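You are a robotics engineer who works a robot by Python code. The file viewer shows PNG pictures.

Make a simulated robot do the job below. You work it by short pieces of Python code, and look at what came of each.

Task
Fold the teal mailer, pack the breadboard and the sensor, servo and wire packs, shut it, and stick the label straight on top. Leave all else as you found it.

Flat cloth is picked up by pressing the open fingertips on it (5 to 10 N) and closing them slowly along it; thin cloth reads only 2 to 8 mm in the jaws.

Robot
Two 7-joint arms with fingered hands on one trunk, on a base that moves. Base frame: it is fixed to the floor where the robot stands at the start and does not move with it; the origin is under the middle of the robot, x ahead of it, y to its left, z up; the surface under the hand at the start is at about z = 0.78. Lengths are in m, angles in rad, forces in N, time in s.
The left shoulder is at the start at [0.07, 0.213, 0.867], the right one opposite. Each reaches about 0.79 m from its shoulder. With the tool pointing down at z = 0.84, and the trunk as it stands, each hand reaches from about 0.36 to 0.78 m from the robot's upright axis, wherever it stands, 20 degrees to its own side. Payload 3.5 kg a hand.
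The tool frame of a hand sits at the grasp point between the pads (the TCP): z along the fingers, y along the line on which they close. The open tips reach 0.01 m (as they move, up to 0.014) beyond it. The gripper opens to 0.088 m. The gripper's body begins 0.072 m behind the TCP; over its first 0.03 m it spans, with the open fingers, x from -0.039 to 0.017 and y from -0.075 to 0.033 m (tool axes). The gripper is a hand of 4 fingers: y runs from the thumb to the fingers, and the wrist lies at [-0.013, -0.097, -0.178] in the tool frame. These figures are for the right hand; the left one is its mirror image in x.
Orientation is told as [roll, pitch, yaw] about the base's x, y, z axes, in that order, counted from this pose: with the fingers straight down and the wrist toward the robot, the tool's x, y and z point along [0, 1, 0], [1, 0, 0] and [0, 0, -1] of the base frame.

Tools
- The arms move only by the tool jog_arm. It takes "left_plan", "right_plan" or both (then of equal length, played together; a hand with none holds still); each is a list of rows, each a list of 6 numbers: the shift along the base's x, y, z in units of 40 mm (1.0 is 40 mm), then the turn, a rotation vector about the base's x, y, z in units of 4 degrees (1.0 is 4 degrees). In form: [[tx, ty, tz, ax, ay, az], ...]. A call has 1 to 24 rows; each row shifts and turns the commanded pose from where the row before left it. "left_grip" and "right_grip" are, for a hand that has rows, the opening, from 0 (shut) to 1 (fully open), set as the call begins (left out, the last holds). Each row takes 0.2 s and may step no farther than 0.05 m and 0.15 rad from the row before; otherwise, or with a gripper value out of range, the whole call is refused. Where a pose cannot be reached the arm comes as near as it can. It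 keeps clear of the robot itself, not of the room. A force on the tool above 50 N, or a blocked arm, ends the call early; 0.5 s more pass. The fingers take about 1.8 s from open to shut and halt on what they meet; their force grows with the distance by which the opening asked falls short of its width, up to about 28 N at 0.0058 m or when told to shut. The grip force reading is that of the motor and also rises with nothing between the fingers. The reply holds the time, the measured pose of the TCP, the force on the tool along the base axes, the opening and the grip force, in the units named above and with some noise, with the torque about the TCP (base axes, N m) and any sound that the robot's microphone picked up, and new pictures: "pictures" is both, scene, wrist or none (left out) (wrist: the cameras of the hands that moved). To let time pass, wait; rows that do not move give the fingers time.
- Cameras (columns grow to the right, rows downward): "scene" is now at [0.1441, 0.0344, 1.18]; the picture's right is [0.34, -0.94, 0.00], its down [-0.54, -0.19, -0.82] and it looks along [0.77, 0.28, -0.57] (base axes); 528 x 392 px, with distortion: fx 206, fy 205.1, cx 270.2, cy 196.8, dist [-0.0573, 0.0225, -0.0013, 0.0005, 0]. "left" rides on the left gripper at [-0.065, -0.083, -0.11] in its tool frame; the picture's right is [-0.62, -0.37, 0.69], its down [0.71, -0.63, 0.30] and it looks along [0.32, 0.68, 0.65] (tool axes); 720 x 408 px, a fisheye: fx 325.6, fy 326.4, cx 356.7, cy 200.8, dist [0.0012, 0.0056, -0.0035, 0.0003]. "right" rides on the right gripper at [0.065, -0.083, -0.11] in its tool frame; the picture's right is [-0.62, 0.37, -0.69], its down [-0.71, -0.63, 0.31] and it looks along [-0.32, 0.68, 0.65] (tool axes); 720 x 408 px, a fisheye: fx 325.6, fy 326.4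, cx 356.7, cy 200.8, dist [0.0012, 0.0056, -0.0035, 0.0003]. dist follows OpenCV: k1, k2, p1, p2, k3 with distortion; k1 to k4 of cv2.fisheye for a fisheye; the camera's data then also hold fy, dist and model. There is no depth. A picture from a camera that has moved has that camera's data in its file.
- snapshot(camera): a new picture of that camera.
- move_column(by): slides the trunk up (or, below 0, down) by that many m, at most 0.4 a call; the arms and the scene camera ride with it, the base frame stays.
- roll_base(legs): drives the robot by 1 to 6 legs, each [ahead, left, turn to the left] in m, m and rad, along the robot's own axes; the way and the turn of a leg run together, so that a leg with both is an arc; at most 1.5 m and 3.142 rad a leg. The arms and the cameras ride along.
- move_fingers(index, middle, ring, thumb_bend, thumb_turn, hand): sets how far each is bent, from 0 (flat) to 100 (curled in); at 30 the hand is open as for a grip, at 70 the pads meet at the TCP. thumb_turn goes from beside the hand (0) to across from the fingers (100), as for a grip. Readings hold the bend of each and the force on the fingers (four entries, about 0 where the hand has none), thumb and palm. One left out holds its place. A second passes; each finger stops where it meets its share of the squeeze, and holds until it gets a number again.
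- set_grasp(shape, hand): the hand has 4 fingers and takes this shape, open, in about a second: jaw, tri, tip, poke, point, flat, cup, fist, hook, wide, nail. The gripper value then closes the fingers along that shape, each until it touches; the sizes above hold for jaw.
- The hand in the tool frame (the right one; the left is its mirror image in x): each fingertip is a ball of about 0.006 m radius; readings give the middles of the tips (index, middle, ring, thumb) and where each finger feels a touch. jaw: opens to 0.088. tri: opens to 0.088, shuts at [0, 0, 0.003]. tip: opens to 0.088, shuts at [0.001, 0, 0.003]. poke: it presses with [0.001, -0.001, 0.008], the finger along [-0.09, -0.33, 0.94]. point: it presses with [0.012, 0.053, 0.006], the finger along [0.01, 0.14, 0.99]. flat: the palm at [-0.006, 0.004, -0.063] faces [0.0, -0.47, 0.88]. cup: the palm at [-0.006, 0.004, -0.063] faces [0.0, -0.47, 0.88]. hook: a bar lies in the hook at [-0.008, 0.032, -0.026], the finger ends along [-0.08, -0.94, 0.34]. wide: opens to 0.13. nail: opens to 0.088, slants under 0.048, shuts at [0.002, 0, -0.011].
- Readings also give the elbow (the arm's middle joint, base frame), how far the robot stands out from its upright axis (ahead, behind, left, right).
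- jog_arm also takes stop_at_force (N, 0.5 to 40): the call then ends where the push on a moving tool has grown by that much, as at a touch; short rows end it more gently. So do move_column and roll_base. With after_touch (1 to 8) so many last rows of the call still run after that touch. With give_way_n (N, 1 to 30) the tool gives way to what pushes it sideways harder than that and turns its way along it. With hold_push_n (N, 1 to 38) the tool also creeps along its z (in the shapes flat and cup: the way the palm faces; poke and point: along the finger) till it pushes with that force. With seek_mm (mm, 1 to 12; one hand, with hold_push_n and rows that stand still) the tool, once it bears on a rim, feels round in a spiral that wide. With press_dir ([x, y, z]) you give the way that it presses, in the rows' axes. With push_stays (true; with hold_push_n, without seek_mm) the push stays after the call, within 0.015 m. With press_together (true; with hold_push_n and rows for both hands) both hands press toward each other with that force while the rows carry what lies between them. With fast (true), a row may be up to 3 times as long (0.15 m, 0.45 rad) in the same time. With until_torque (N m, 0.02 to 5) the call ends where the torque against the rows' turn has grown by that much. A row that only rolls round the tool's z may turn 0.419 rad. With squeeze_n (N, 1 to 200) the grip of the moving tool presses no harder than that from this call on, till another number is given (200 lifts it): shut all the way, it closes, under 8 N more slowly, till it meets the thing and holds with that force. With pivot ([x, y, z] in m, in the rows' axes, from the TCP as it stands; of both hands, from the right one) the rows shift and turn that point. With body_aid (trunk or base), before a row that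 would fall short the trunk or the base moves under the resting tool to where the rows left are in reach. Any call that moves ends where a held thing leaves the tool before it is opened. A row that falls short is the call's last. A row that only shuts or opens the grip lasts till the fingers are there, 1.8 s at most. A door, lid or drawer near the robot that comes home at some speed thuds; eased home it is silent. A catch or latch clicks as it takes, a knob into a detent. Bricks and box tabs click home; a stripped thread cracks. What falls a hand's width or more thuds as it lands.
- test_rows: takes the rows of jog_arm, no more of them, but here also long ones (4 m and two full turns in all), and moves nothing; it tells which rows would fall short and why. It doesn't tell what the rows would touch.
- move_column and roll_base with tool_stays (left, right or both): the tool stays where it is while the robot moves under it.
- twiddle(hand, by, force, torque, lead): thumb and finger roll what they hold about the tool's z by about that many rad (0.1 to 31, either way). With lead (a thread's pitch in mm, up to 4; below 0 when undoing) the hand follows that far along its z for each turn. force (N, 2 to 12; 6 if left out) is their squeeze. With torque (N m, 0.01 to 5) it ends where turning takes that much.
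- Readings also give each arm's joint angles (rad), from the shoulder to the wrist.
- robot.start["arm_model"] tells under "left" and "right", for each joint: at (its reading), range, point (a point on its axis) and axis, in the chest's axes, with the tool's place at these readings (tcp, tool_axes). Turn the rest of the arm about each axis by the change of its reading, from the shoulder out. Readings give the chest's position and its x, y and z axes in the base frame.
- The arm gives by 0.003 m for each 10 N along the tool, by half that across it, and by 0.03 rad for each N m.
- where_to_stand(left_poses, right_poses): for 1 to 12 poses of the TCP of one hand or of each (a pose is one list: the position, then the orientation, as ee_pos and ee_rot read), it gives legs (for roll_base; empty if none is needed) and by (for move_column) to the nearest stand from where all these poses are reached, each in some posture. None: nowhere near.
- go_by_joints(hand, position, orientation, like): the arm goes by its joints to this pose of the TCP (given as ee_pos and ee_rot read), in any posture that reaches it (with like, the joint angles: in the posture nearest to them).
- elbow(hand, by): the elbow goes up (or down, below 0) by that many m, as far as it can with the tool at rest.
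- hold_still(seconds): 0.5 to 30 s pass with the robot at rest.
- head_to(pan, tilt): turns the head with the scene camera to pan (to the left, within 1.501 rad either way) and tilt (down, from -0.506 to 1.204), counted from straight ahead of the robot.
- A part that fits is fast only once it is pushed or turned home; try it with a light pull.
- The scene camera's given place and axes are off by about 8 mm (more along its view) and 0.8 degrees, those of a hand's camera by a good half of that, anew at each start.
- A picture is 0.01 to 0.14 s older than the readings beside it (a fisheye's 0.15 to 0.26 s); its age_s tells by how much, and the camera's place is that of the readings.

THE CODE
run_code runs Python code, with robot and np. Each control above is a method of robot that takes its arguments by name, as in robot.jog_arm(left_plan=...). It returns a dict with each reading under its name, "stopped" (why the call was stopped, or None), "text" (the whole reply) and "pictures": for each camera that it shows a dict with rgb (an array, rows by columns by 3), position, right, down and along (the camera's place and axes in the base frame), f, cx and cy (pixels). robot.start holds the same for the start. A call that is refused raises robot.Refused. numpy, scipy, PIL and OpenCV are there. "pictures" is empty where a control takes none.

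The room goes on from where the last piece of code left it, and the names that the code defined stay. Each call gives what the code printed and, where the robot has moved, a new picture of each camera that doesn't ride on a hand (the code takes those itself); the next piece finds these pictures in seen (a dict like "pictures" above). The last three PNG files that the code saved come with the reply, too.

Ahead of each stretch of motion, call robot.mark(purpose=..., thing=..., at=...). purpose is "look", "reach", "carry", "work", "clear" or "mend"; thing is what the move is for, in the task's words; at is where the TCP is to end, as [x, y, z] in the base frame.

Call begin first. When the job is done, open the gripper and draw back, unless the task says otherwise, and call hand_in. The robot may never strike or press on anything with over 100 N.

Request:
begin()

```text
The code runs in /workdir/runs/start0.
time_s: 0.0
left_ee_pos: [0.4167, 0.3764, 0.992]
left_ee_rot: [0.001, -0.001, 0.0]
left_contact_force: [0.1, 0.1, -0.1]
left_moment: [0.01, 0.02, -0.01]
left_width: 0.0878
left_finger_force: 0.1
left_shape: jaw
left_bend: [30.0, 30.0, 30.0, 30.0, 97.0]
left_finger forces: [0.0, 0.1, 0.1, 0.0, 0.1, 0.0]
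left_fingertips: [[-0.006, 0.0494, 0.0025], [0.009, 0.05, 0.0033], [0.0229, 0.0501, -0.0007], [0.0006, -0.0498, 0.0015]]
left_joint angles: [2.964, -0.117, -1.084, 1.583, -1.18, -0.733, 0.143]
left_elbow: [0.1352, 0.2048, 1.1569]
right_ee_pos: [0.5617, 0.0216, 0.9686]
right_ee_rot: [-0.002, 0.004, 0.001]
right_contact_force: [0.4, 0.3, -0.4]
right_moment: [0.0, 0.01, 0.03]
right_width: 0.0877
right_finger_force: 0.1
right_shape: jaw
right_bend: [30.0, 30.0, 30.0, 30.0, 97.0]
right_finger forces: [0.0, 0.0, 0.0, 0.0, 0.0, 0.0]
right_fingertips: [[0.0048, 0.0486, 0.002], [-0.0081, 0.0502, 0.0034], [-0.0228, 0.0498, 0.0001], [0.0003, -0.0498, 0.001]]
right_joint angles: [2.649, -0.269, 0.675, 0.941, 0.887, -0.902, -0.229]
right_elbow: [0.2259, -0.118, 1.1031]
trunk travel left (down, up): [-0.43, 0.41]
robot x, y, heading: [-0.0015, 0.0049, 0.006]
stands out: [0.626, 0.265, 0.439, 0.277]
chest position: [0.002, 0.001, 0.8659]
chest axes: [[1.0, 0.0, -0.0025], [0.0, 1.0, -0.0012], [0.0025, 0.0012, 1.0]]
head pan, tilt: [0.346, 0.604]
at 0 s; pictures: scene
```

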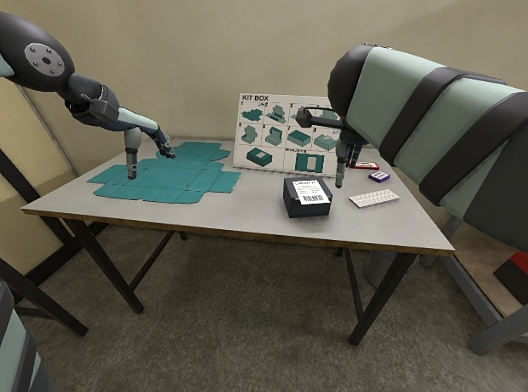

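```python
import numpy as np, cv2, json
from PIL import Image
print(robot.start.keys())
for k,v in robot.start.items():
    if k not in ('pictures','text'): print(k, v)
def save(p,name,scale=1):
    im=Image.fromarray(p['rgb'])
    if scale!=1: im=im.resize((int(im.width*scale),int(im.height*scale)),Image.LANCZOS)
    im.save(name)
S={}
for c in ['scene','left','right']:
    r=robot.snapshot(camera=c)
    p=r['pictures'][c]; S[c]=p
    print(c,{k:v for k,v in p.items() if k!='rgb'})
    save(p,c+'0.png',3 if c=='scene' else 2)
```

```text
dict_keys(['stopped', 'text', 'time_s', 'left_ee_pos', 'left_ee_rot', 'left_contact_force', 'left_moment', 'left_width', 'left_finger_force', 'left_shape', 'left_bend', 'left_finger forces', 'left_fingertips', 'left_joint angles', 'left_elbow', 'right_ee_pos', 'right_ee_rot', 'right_contact_force', 'right_moment', 'right_width', 'right_finger_force', 'right_shape', 'right_bend', 'right_finger forces', 'right_fingertips', 'right_joint angles', 'right_elbow', 'trunk travel left (down, up)', 'robot x, y, heading', 'stands out', 'chest position', 'chest axes', 'head pan, tilt', 'pictures', 'arm_model'])
stopped None
time_s 0.0
left_ee_pos [0.4167, 0.3764, 0.992]
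left_ee_rot [0.001, -0.001, 0.0]
left_contact_force [0.1, 0.1, -0.1]
left_moment [0.01, 0.02, -0.01]
left_width 0.0878
left_finger_force 0.1
left_shape jaw
left_bend [30.0, 30.0, 30.0, 30.0, 97.0]
left_finger forces [0.0, 0.1, 0.1, 0.0, 0.1, 0.0]
left_fingertips [[-0.006, 0.0494, 0.0025], [0.009, 0.05, 0.0033], [0.0229, 0.0501, -0.0007], [0.0006, -0.0498, 0.0015]]
left_joint angles [2.964, -0.117, -1.084, 1.583, -1.18, -0.733, 0.143]
left_elbow [0.1352, 0.2048, 1.1569]
right_ee_pos [0.5617, 0.0216, 0.9686]
right_ee_rot [-0.002, 0.004, 0.001]
right_contact_force [0.4, 0.3, -0.4]
right_moment [0.0, 0.01, 0.03]
right_width 0.0877
right_finger_force 0.1
right_shape jaw
right_bend [30.0, 30.0, 30.0, 30.0, 97.0]
right_finger forces [0.0, 0.0, 0.0, 0.0, 0.0, 0.0]
right_fingertips [[0.0048, 0.0486, 0.002], [-0.0081, 0.0502, 0.0034], [-0.0228, 0.0498, 0.0001], [0.0003, -0.0498, 0.001]]
right_joint angles [2.649, -0.269, 0.675, 0.941, 0.887, -0.902, -0.229]
right_elbow [0.2259, -0.118, 1.1031]
trunk travel left (down, up) [-0.43, 0.41]
robot x, y, heading [-0.0015, 0.0049, 0.006]
stands out [0.626, 0.265, 0.439, 0.277]
chest position [0.002, 0.001, 0.8659]
chest axes [[1.0, 0.0, -0.0025], [0.0, 1.0, -0.0012], [0.0025, 0.0012, 1.0]]
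head pan, tilt [0.346, 0.604]
arm_model {'left': {'at': [2.96374, -0.11746, -1.0835, 1.58354, -1.17967, -0.73356, 0.14242], 'range': [[-1.15192, 2.96706], [-0.40143, 2.56563], [-2.56563, 2.56563], [0.03491, 2.51327], [-1.46608, 1.46608], [-2.00713, 2.00713], [-3.00197, 3.00197]], 'point': [[0.0678, 0.1443, 0.0005], [0.0678, 0.2118, 0.0006], [0.0832, 0.2013, 0.0872], [0.1328, 0.2022, 0.2897], [0.2437, 0.3939, 0.32], [0.3143, 0.3871, 0.3063], [0.3477, 0.3872, 0.2626]], 'axis': [[0.0, -1.0, -0.0012], [-0.9847, -0.0002, 0.1744], [-0.1732, 0.1185, -0.9777], [-0.8605, 0.4647, 0.2087], [0.1792, -0.1073, 0.9779], [-0.1128, -0.9897, -0.088], [-0.606, -0.0016, 0.7955]], 'slides': [False, False, False, False, False, False, False], 'tcp': [0.4121, 0.3748, 0.129], 'tool_axes': [[0.0, 1.0, 0.002], [1.0, 0.0, 0.0052], [0.0052, 0.002, -1.0]]}, 'right': {'at': [2.65011, -0.26808, 0.67492, 0.94126, 0.88715, -0.90199, -0.22846], 'range': [[-1.15192, 2.96706], [-0.40143, 2.56563], [-2.56563, 2.56563], [0.03491, 2.51327], [-1.46608, 1.46608], [-2.00713, 2.00713], [-3.00197, 3.00197]], 'point': [[0.0678, -0.1465, 0.0001], [0.0678, -0.214, 0.0001], [0.1079, -0.1906, 0.0755], [0.2192, -0.1187, 0.2365], [0.388, 0.0197, 0.2845], [0.4591, 0.0069, 0.2822], [0.4924, 0.0069, 0.2384]], 'axis': [[0.0, -1.0, -0.0012], [0.8828, 0.0006, -0.4698], [0.453, 0.2639, 0.8515], [-0.6487, 0.7527, 0.1119], [-0.0062, 0.1418, -0.9899], [-0.1802, -0.9739, -0.1383], [0.6051, 0.0011, -0.7962]], 'slides': [False, False, False, False, False, False, False], 'tcp': [0.5567, 0.0197, 0.1048], 'tool_axes': [[-0.0001, 1.0, 0.0013], [1.0, 0.0001, 0.0041], [0.0041, 0.0013, -1.0]]}}
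scene {'position': array([0.1441, 0.0344, 1.18  ]), 'right': array([ 3.394e-01, -9.407e-01,  3.000e-04]), 'down': array([-0.5366, -0.1939, -0.8213]), 'along': array([ 0.7726,  0.2786, -0.5705]), 'f': 206.0, 'cx': 270.2, 'cy': 196.8, 'fy': 205.1, 'dist': array([-0.0573,  0.0225, -0.0013,  0.0005,  0.    ]), 'model': 'radial', 'age_s': 0.118}
left {'position': array([0.3334, 0.3121, 1.1037]), 'right': array([-0.3663, -0.6206, -0.6933]), 'down': array([-0.6298,  0.7139, -0.3063]), 'along': array([ 0.685 ,  0.3244, -0.6524]), 'f': 325.6, 'cx': 356.7, 'cy': 200.8, 'fy': 326.4, 'dist': array([ 0.0012,  0.0056, -0.0035,  0.0003]), 'model': 'fisheye', 'age_s': 0.218}
right {'position': array([0.4777, 0.0877, 1.078 ]), 'right': array([ 0.37  , -0.6179,  0.6937]), 'down': array([-0.6298, -0.7158, -0.3017]), 'along': array([ 0.683 , -0.3252, -0.654 ]), 'f': 325.6, 'cx': 356.7, 'cy': 200.8, 'fy': 326.4, 'dist': array([ 0.0012,  0.0056, -0.0035,  0.0003]), 'model': 'fisheye', 'age_s': 0.232}
at 0 s; pictures: scene0.png, left0.png, right0.png
```

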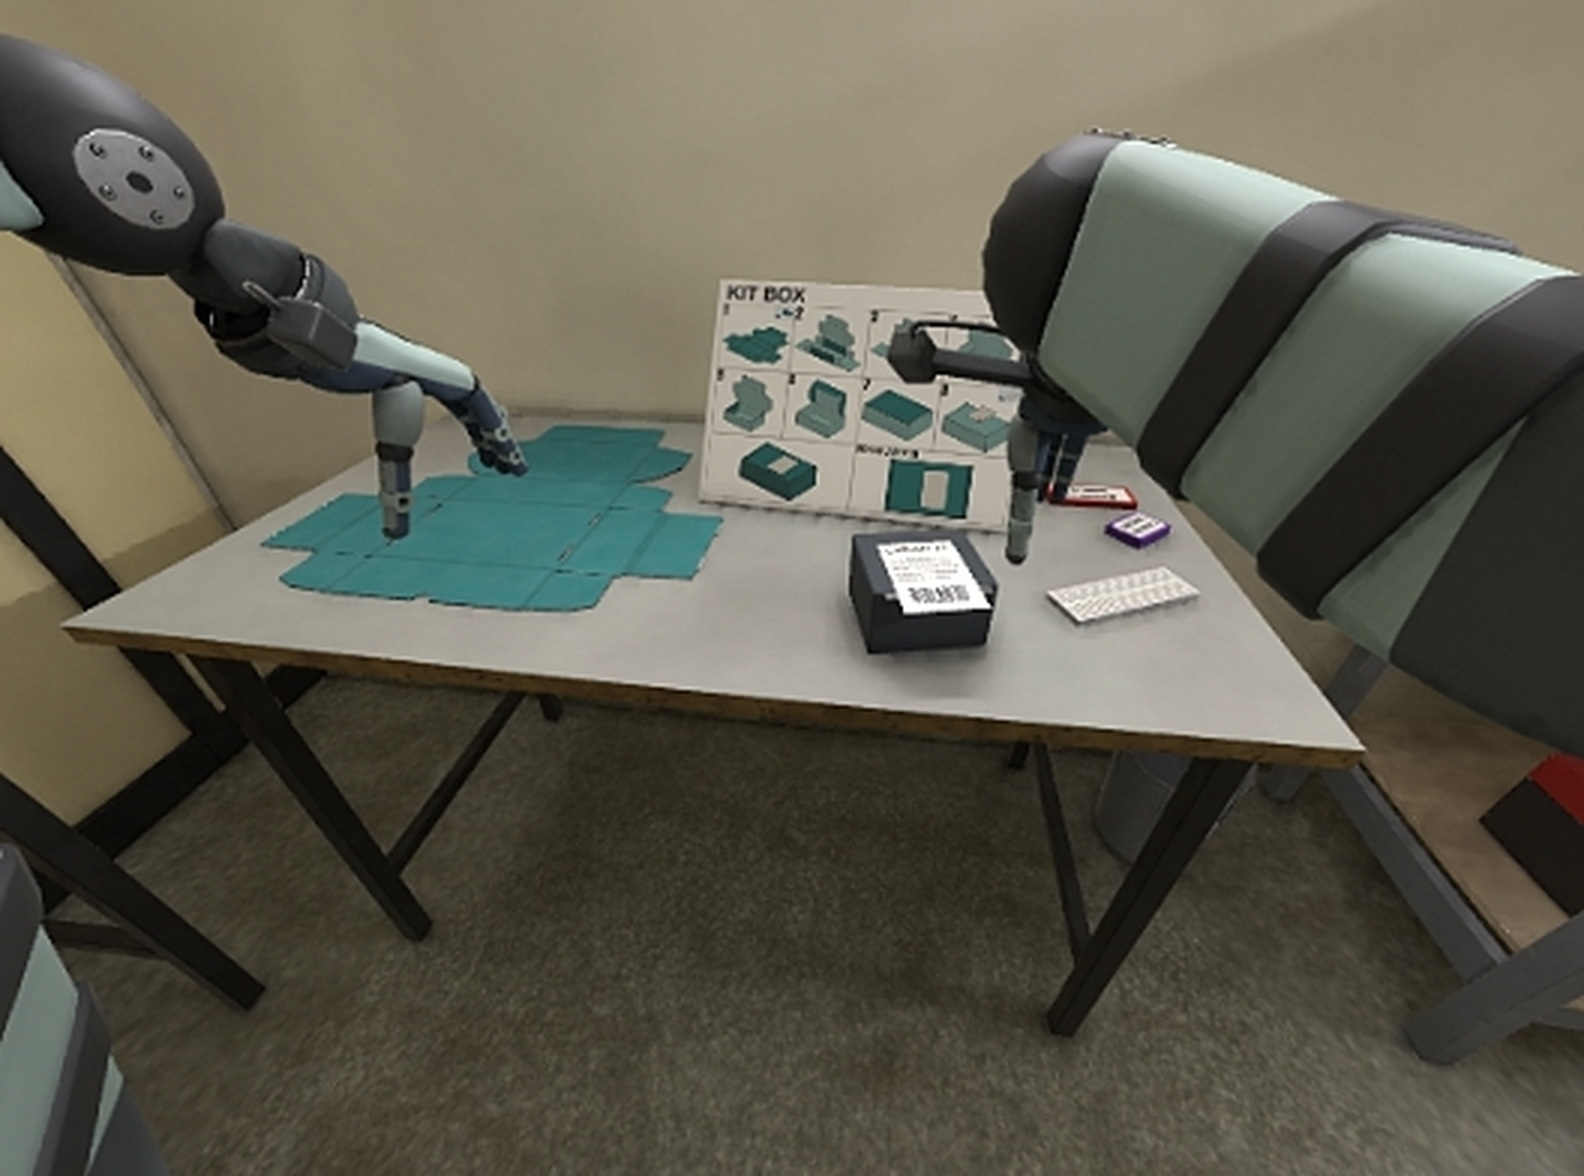

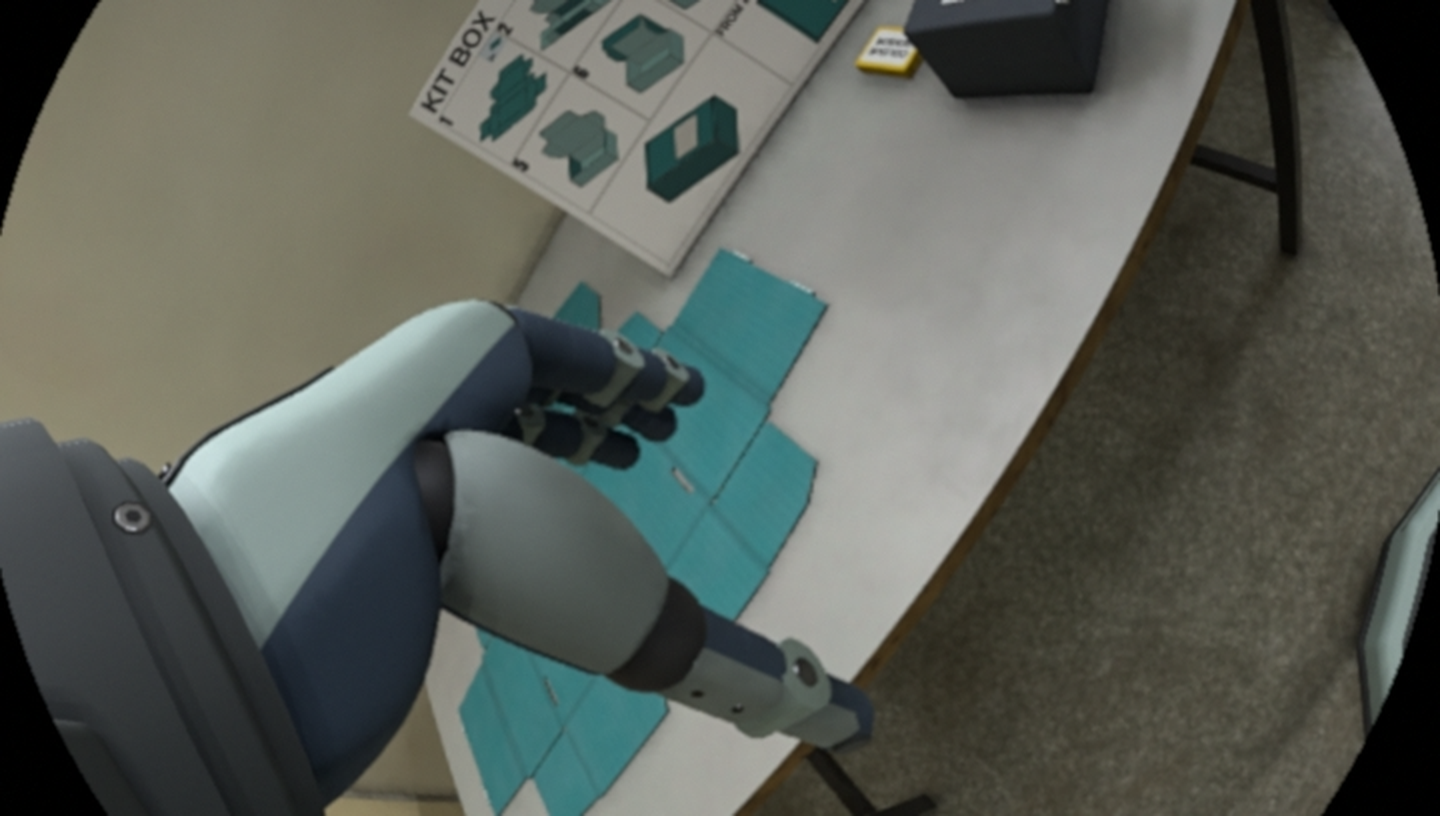

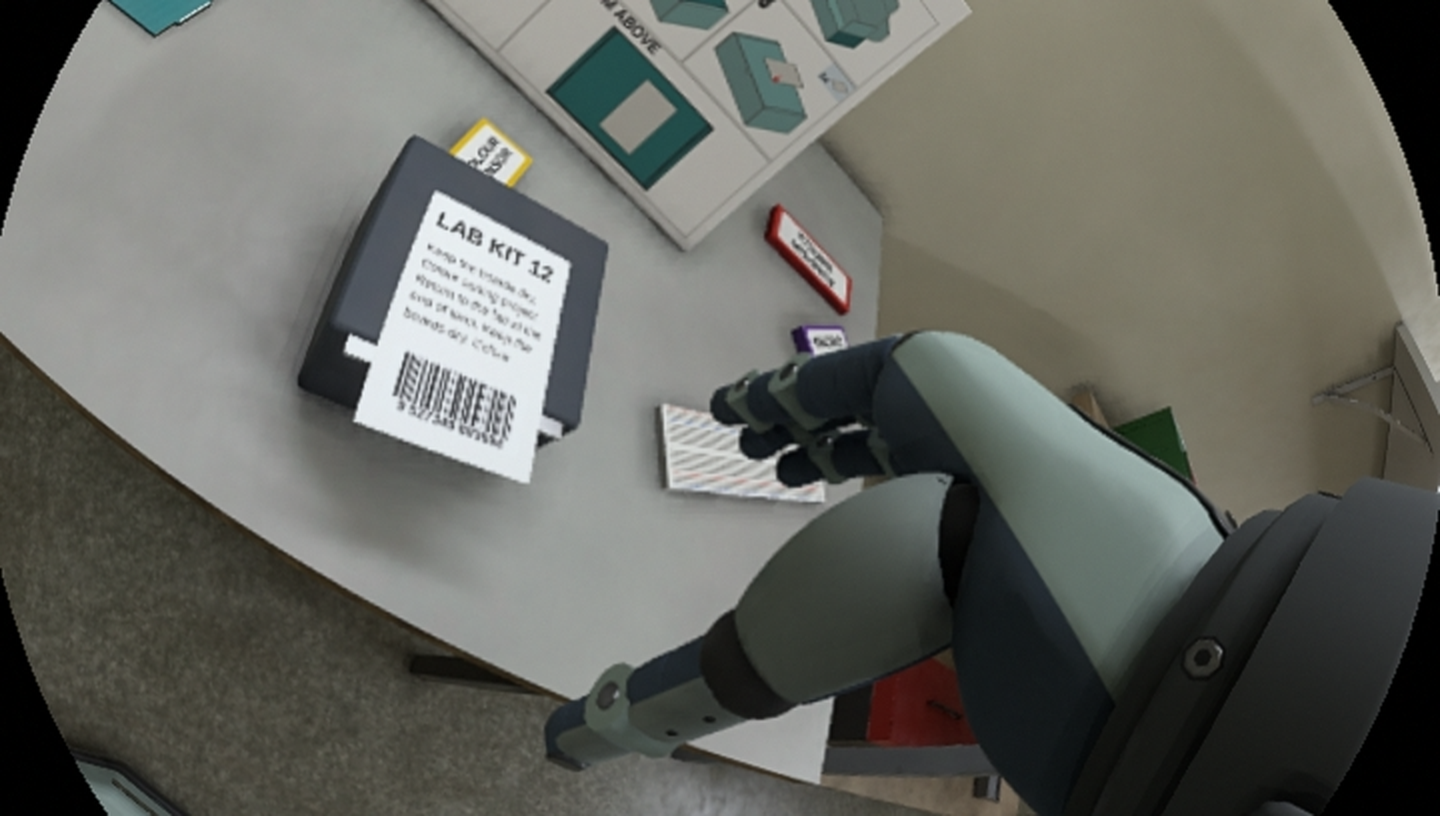

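```python
from scipy.spatial.transform import Rotation as Rot
def camR(p): 
    M=np.array([p['right'],p['down'],p['along']],float)
    U,_,Vt=np.linalg.svd(M); return U@Vt
def proj(p,P):
    P=np.asarray(P,float); sh=P.shape[:-1]
    Q=(P.reshape(-1,3)-p['position'])@camR(p).T
    d=p['dist']
    if p['model']=='fisheye':
        r=np.hypot(Q[:,0],Q[:,1]); th=np.arctan2(r,Q[:,2])
        thd=th*(1+d[0]*th**2+d[1]*th**4+d[2]*th**6+d[3]*th**8)
        s=thd/np.maximum(r,1e-9); x=Q[:,0]*s; y=Q[:,1]*s
        bad=th>1.5
    else:
        z=np.maximum(Q[:,2],1e-6); x0=Q[:,0]/z; y0=Q[:,1]/z; r2=x0*x0+y0*y0
        k=1+d[0]*r2+d[1]*r2**2+d[4]*r2**3
        x=x0*k+2*d[2]*x0*y0+d[3]*(r2+2*x0*x0); y=y0*k+d[2]*(r2+2*y0*y0)+2*d[3]*x0*y0
        bad=(Q[:,2]<=0)|(r2>4)
    uv=np.stack([p['f']*x+p['cx'],p['fy']*y+p['cy']],-1); uv[bad]=-1e4
    return uv.reshape(sh+(2,))
def ray(p,uv):
    uv=np.asarray(uv,float).reshape(-1,1,2)
    K=np.array([[p['f'],0,p['cx']],[0,p['fy'],p['cy']],[0,0,1]])
    if p['model']=='fisheye':
        d=p['dist']; x=(uv[:,0,0]-p['cx'])/p['f']; y=(uv[:,0,1]-p['cy'])/p['fy']; thd=np.hypot(x,y); th=thd.copy()
        for _ in range(20): th=thd/(1+d[0]*th**2+d[1]*th**4+d[2]*th**6+d[3]*th**8)
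        s=np.sin(th)/np.maximum(thd,1e-9); v=np.stack([x*s,y*s,np.cos(th)],-1)
    else:
        n=cv2.undistortPointsIter(uv,K,np.array(p['dist']),None,None,(3,100,1e-9)).reshape(-1,2)
        v=np.c_[n,np.ones(len(n))]; v/=np.linalg.norm(v,axis=1)[:,None]
    return v@camR(p)
def onz(p,uv,z):
    v=ray(p,uv); t=(z-p['position'][2])/v[:,2]
    return p['position']+v*t[:,None]
def tri(obs):
    A=np.zeros((3,3));b=np.zeros(3)
    for p,uv in obs:
        v=ray(p,uv)[0]; M=np.eye(3)-np.outer(v,v); A+=M; b+=M@p['position']
    X=np.linalg.solve(A,b)
    return X,[np.round(proj(p,X)-uv,1) for p,uv in obs]
def topview(p,x0,x1,y0,y1,z,res=0.001,name=None,grid=0.05):
    xs=np.arange(x1,x0,-res); ys=np.arange(y1,y0,-res)
    X,Y=np.meshgrid(xs,ys,indexing='ij')
    uv=proj(p,np.stack([X,Y,np.full_like(X,z)],-1)).astype(np.float32)
    im=cv2.remap(p['rgb'],uv[...,0],uv[...,1],cv2.INTER_CUBIC)
    if grid:
        ov=im.copy()
        for x in np.arange(np.ceil(x0/grid)*grid,x1,grid):
            r=int(round((x1-x)/res)); cv2.line(ov,(0,r),(im.shape[1],r),(255,255,0),1)
        for y in np.arange(np.ceil(y0/grid)*grid,y1,grid):
            c=int(round((y1-y)/res)); cv2.line(ov,(c,0),(c,im.shape[0]),(255,255,0),1)
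        im=cv2.addWeighted(im,0.75,ov,0.25,0)
        for x in np.arange(np.ceil(x0/grid)*grid,x1,grid):
            r=int(round((x1-x)/res)); cv2.putText(im,'%.2f'%x,(2,r-2),0,0.4,(255,0,0),1)
        for y in np.arange(np.ceil(y0/grid)*grid,y1,grid):
            c=int(round((y1-y)/res)); cv2.putText(im,'%.2f'%y,(c+2,12),0,0.4,(255,0,0),1)
    if name: Image.fromarray(im).save(name)
    return im
def crop(p,u0,v0,u1,v1,s,name):
    im=Image.fromarray(p['rgb'][v0:v1,u0:u1]); im.resize((im.width*s,im.height*s),Image.BICUBIC).save(name)
def avgsnap(c,n=6):
    ps=[robot.snapshot(camera=c)['pictures'][c] for _ in range(n)]
    p=dict(ps[-1]); p['rgb']=np.mean([q['rgb'].astype(float) for q in ps],0).round().astype(np.uint8)
    for k in ['position','right','down','along']: p[k]=np.mean([q[k] for q in ps],0)
    return p
np.set_printoptions(precision=4,suppress=True,linewidth=160)
S={c:avgsnap(c) for c in ['scene','left','right']}
topview(S['scene'],0.35,1.15,-0.3,1.1,0.78,name='t0.png')
topview(S['left'],0.35,1.15,-0.3,1.1,0.78,name='t1.png')
topview(S['right'],0.35,1.15,-0.3,1.1,0.78,name='t2.png')
print(robot.snapshot(camera='scene')['text'])
```

```text
taken
at 0 s; pictures: t0.png, t1.png, t2.png
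```

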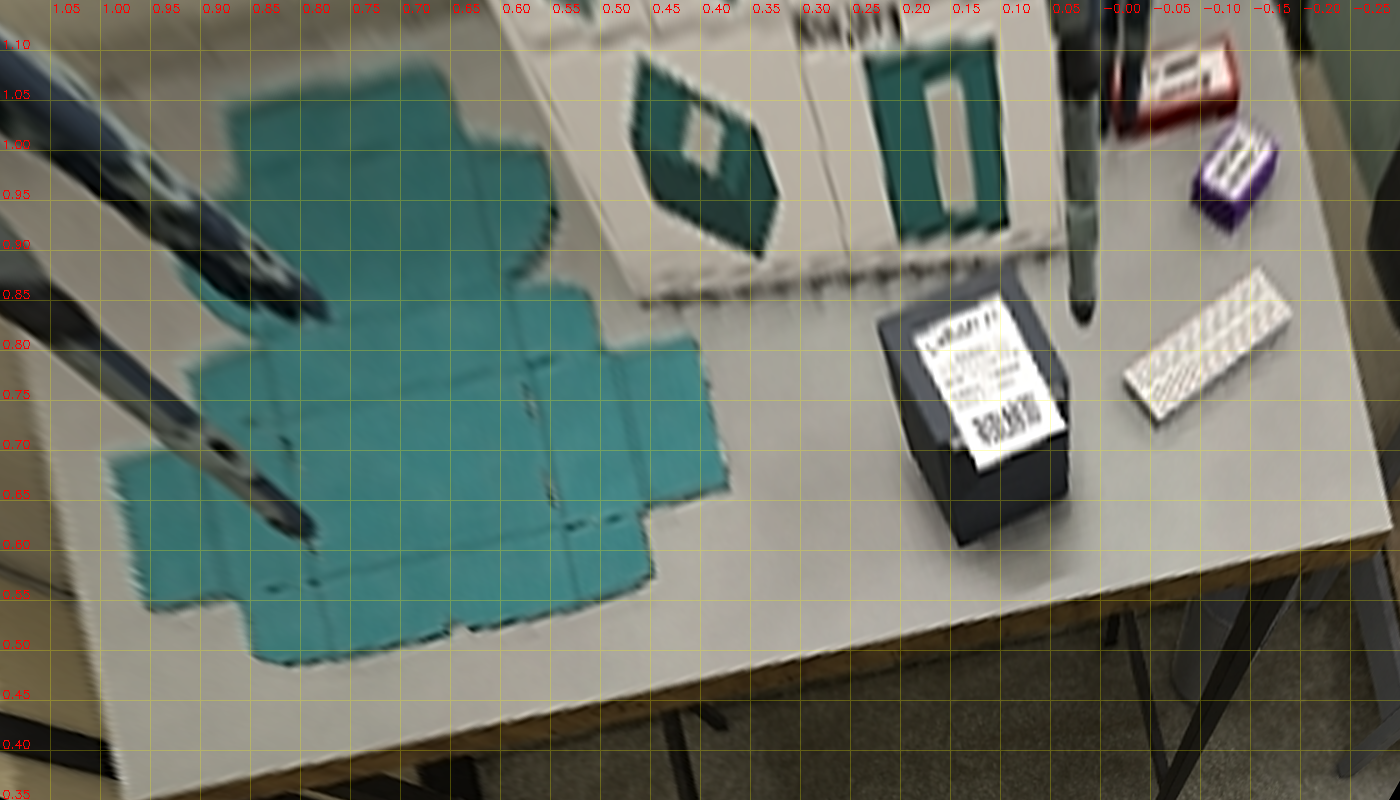

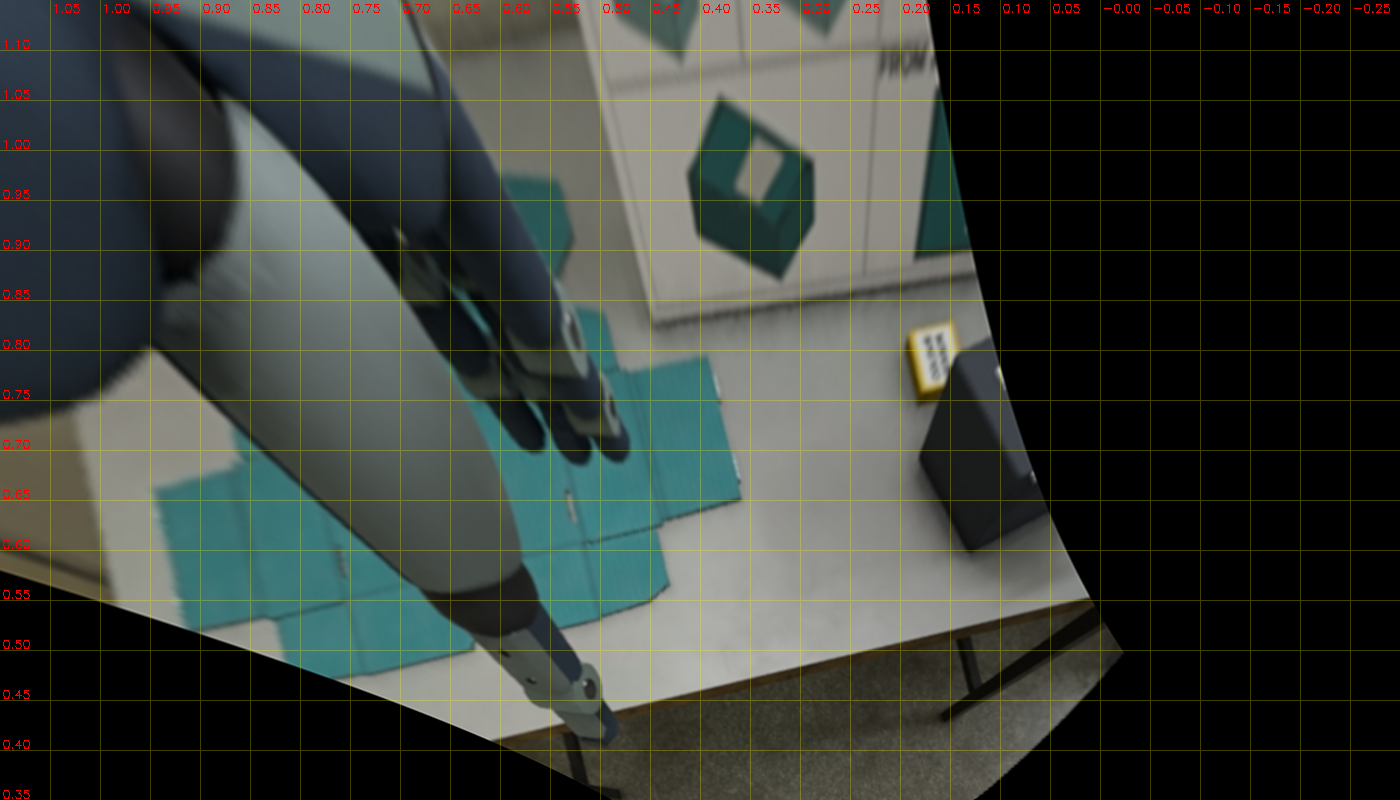

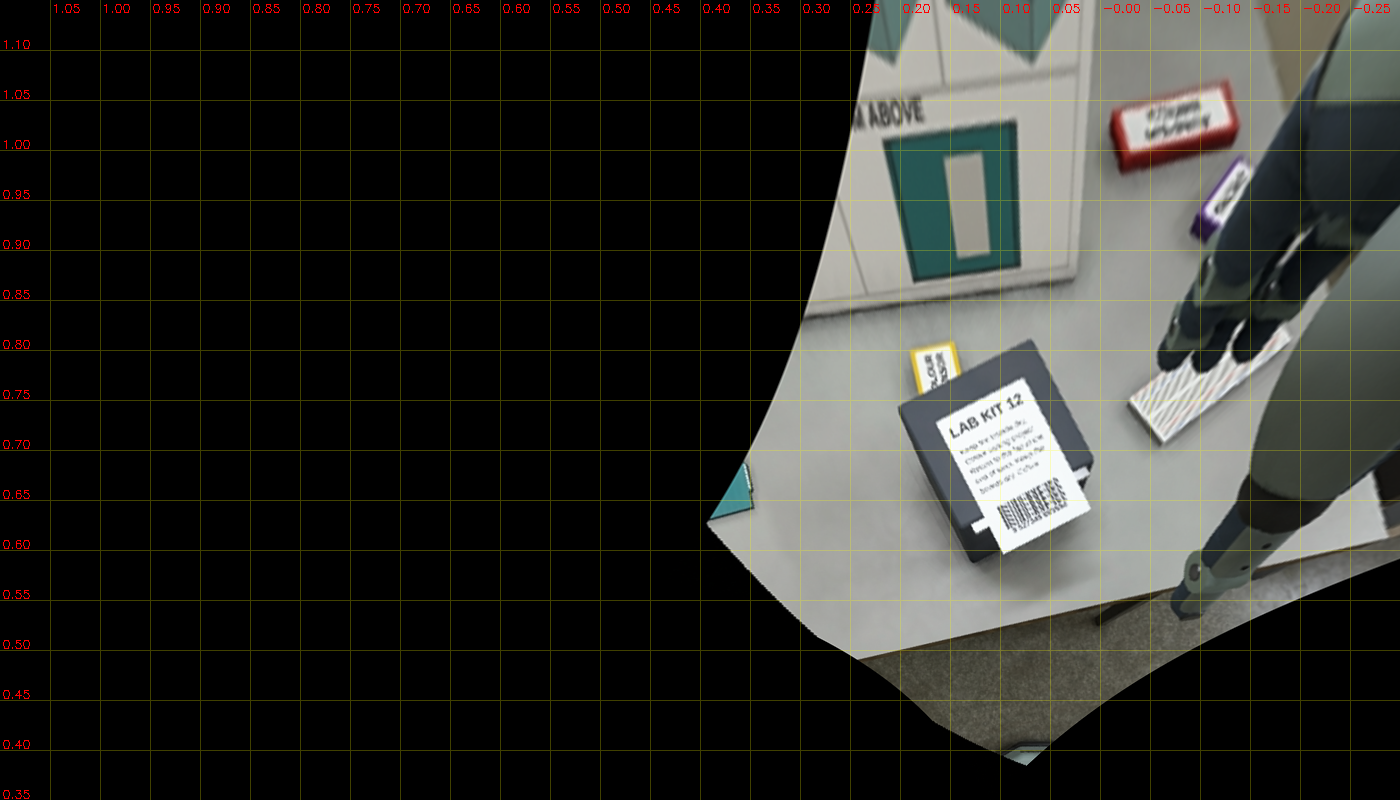

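```python
def lookview(p,target,fov=40,W=1200,H=900,name=None,up=(0,0,1)):
    a=np.array(target,float)-p['position']; a/=np.linalg.norm(a)
    r=np.cross(a,up); r/=np.linalg.norm(r); d=np.cross(a,r)
    f=W/2/np.tan(np.radians(fov/2))
    u,v=np.meshgrid(np.arange(W)-W/2,np.arange(H)-H/2)
    P=p['position']+(a*f+u[...,None]*r+v[...,None]*d)/f
    uv=proj(p,P).astype(np.float32)
    im=cv2.remap(p['rgb'],uv[...,0],uv[...,1],cv2.INTER_CUBIC)
    if name: Image.fromarray(im).save(name)
    return dict(rgb=im,position=p['position'],right=r,down=d,along=a,f=f,fy=f,cx=W/2,cy=H/2,dist=np.zeros(5),model='radial')
lookview(S['left'],[0.88,0.3,0.93],50,name='b1.png');
lookview(S['right'],[0.9,0.15,0.93],55,name='b2.png');
lookview(S['scene'],[0.88,0.25,0.93],36,name='b3.png');
```

```text
at 0 s; pictures: b1.png, b2.png, b3.png
```

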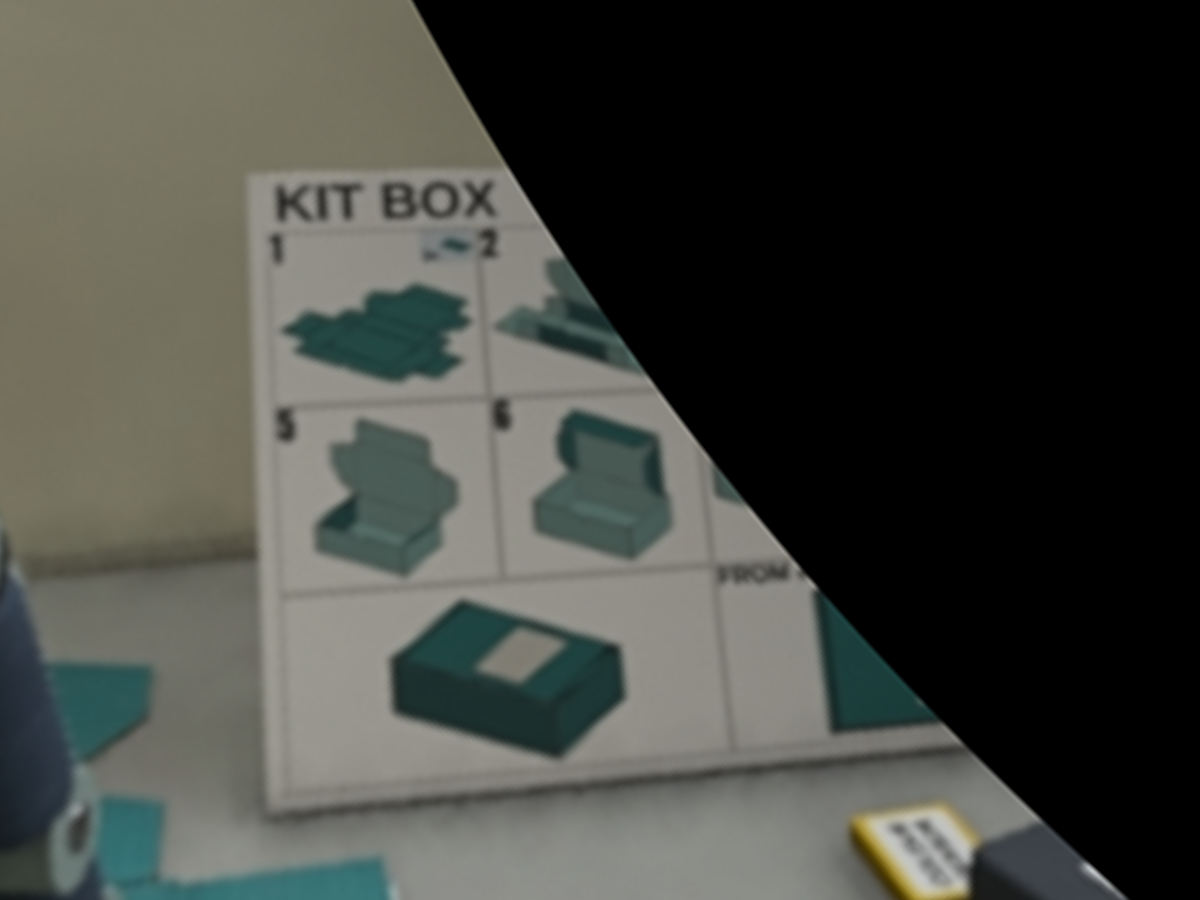

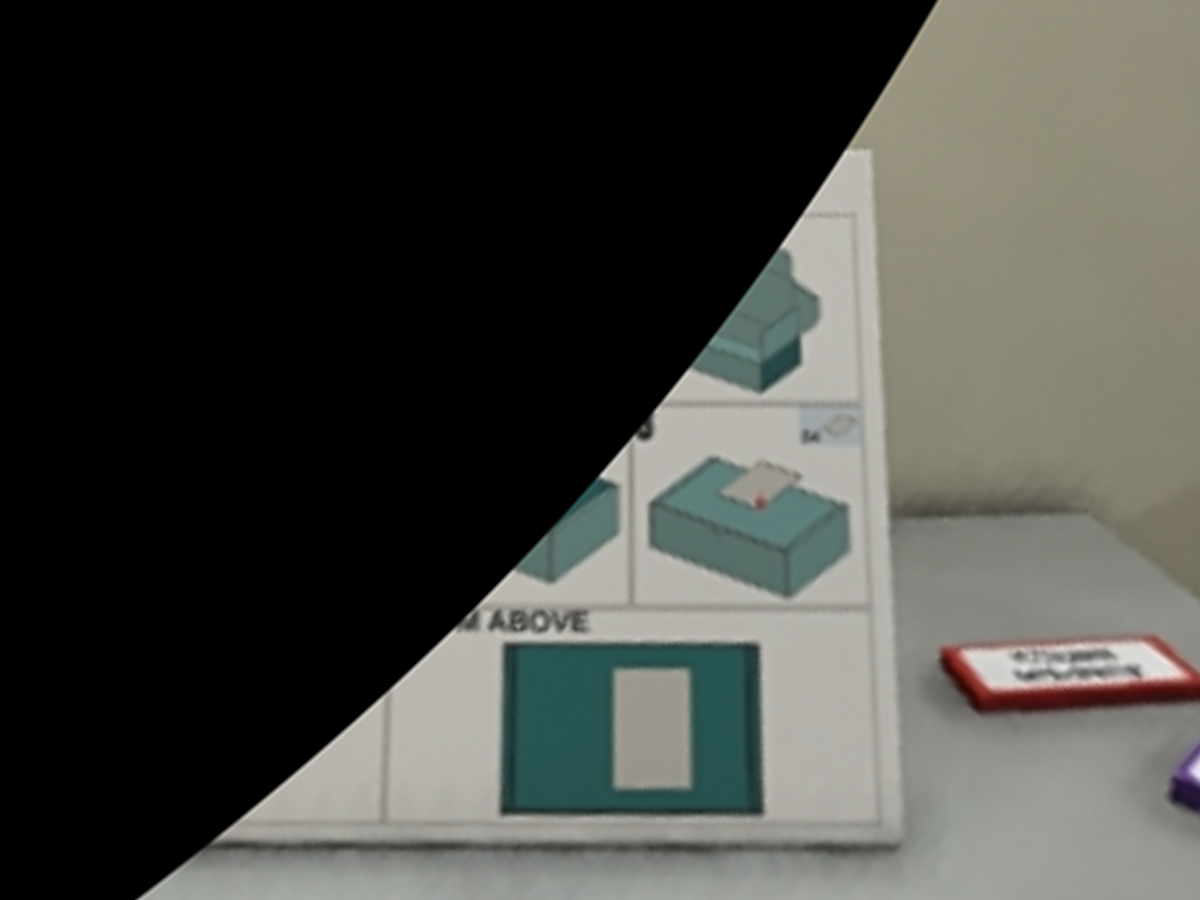

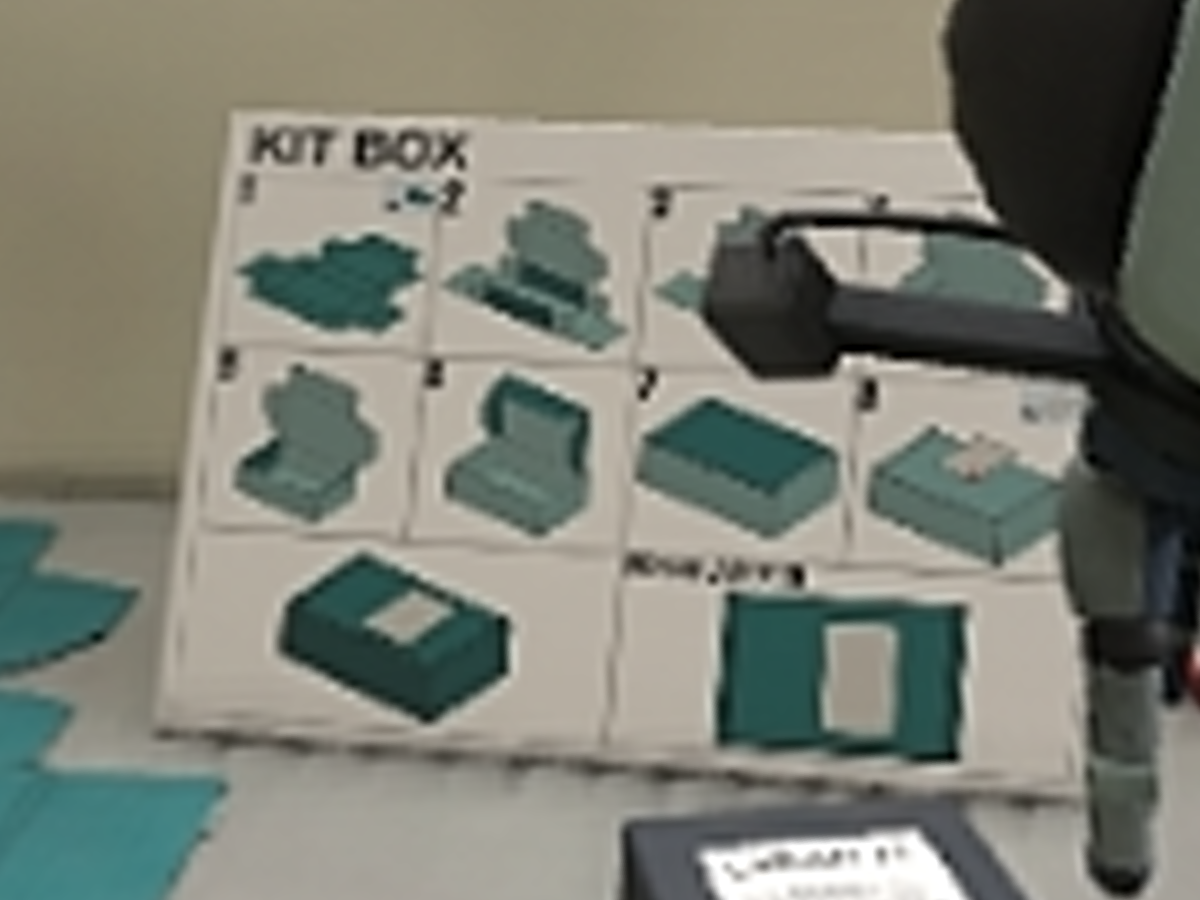

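```python
p=S['scene']
print('legs',onz(p,np.array([[420,935],[1060,1030],[250,1000],[550,718],[1015,765],[1440,1060]])/3,0))
print('table',onz(p,np.array([[63,627],[1364,750]])/3,0.78))
crop(S['right'],250,320,350,400,8,'c1.png')
robot.mark(purpose='look',thing='teal mailer',at=[0.4167,0.3764,0.992])
r=robot.head_to(pan=1.1,tilt=0.8)
print(r['text'])
S['scene_l']=avgsnap('scene')
save(S['scene_l'],'s1.png',3)
```

```text
legs [[ 0.4139  0.9147  0.    ]
 [ 0.6632 -0.2223  0.    ]
 [ 0.2261  1.102   0.    ]
 [ 0.9611  1.0498  0.    ]
 [ 1.2155 -0.0995  0.    ]
 [ 0.8259 -0.8016  0.    ]]
table [[ 0.3445  0.9631  0.78  ]
 [ 0.6202 -0.2914  0.78  ]]
time_s: 1.5
left_ee_pos: [0.4165, 0.3764, 0.9923]
left_ee_rot: [0.0, -0.001, 0.0]
left_contact_force: [-0.1, 0.2, -0.3]
left_moment: [-0.02, -0.01, 0.0]
left_width: 0.0878
left_finger_force: 0.0
left_shape: jaw
left_bend: [30.0, 30.0, 30.0, 30.0, 97.0]
left_finger forces: [0.1, 0.0, 0.0, 0.1, 0.1, 0.0]
left_fingertips: [[-0.006, 0.0494, 0.0025], [0.009, 0.05, 0.0033], [0.0229, 0.0501, -0.0007], [0.0006, -0.0498, 0.0015]]
left_joint angles: [2.965, -0.115, -1.082, 1.581, -1.18, -0.737, 0.145]
left_elbow: [0.1352, 0.2048, 1.1569]
right_ee_pos: [0.5615, 0.0218, 0.9684]
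right_ee_rot: [-0.002, 0.004, 0.001]
right_contact_force: [0.1, 0.0, 1.0]
right_moment: [0.01, -0.03, -0.02]
right_width: 0.0877
right_finger_force: 0.0
right_shape: jaw
right_bend: [30.0, 30.0, 30.0, 30.0, 97.0]
right_finger forces: [0.0, 0.0, 0.0, 0.0, 0.0, 0.0]
right_fingertips: [[0.0048, 0.0486, 0.002], [-0.0081, 0.0502, 0.0034], [-0.0228, 0.0498, 0.0001], [0.0003, -0.0498, 0.001]]
right_joint angles: [2.649, -0.269, 0.674, 0.941, 0.887, -0.904, -0.229]
right_elbow: [0.2259, -0.118, 1.1031]
trunk travel left (down, up): [-0.43, 0.41]
robot x, y, heading: [-0.0015, 0.0049, 0.006]
stands out: [0.625, 0.265, 0.439, 0.277]
chest position: [0.0019, 0.001, 0.8659]
chest axes: [[1.0, 0.0, -0.0025], [0.0, 1.0, -0.0013], [0.0025, 0.0013, 1.0]]
head pan, tilt: [1.1, 0.799]
at 2 s; pictures: scene, c1.png, s1.png
```

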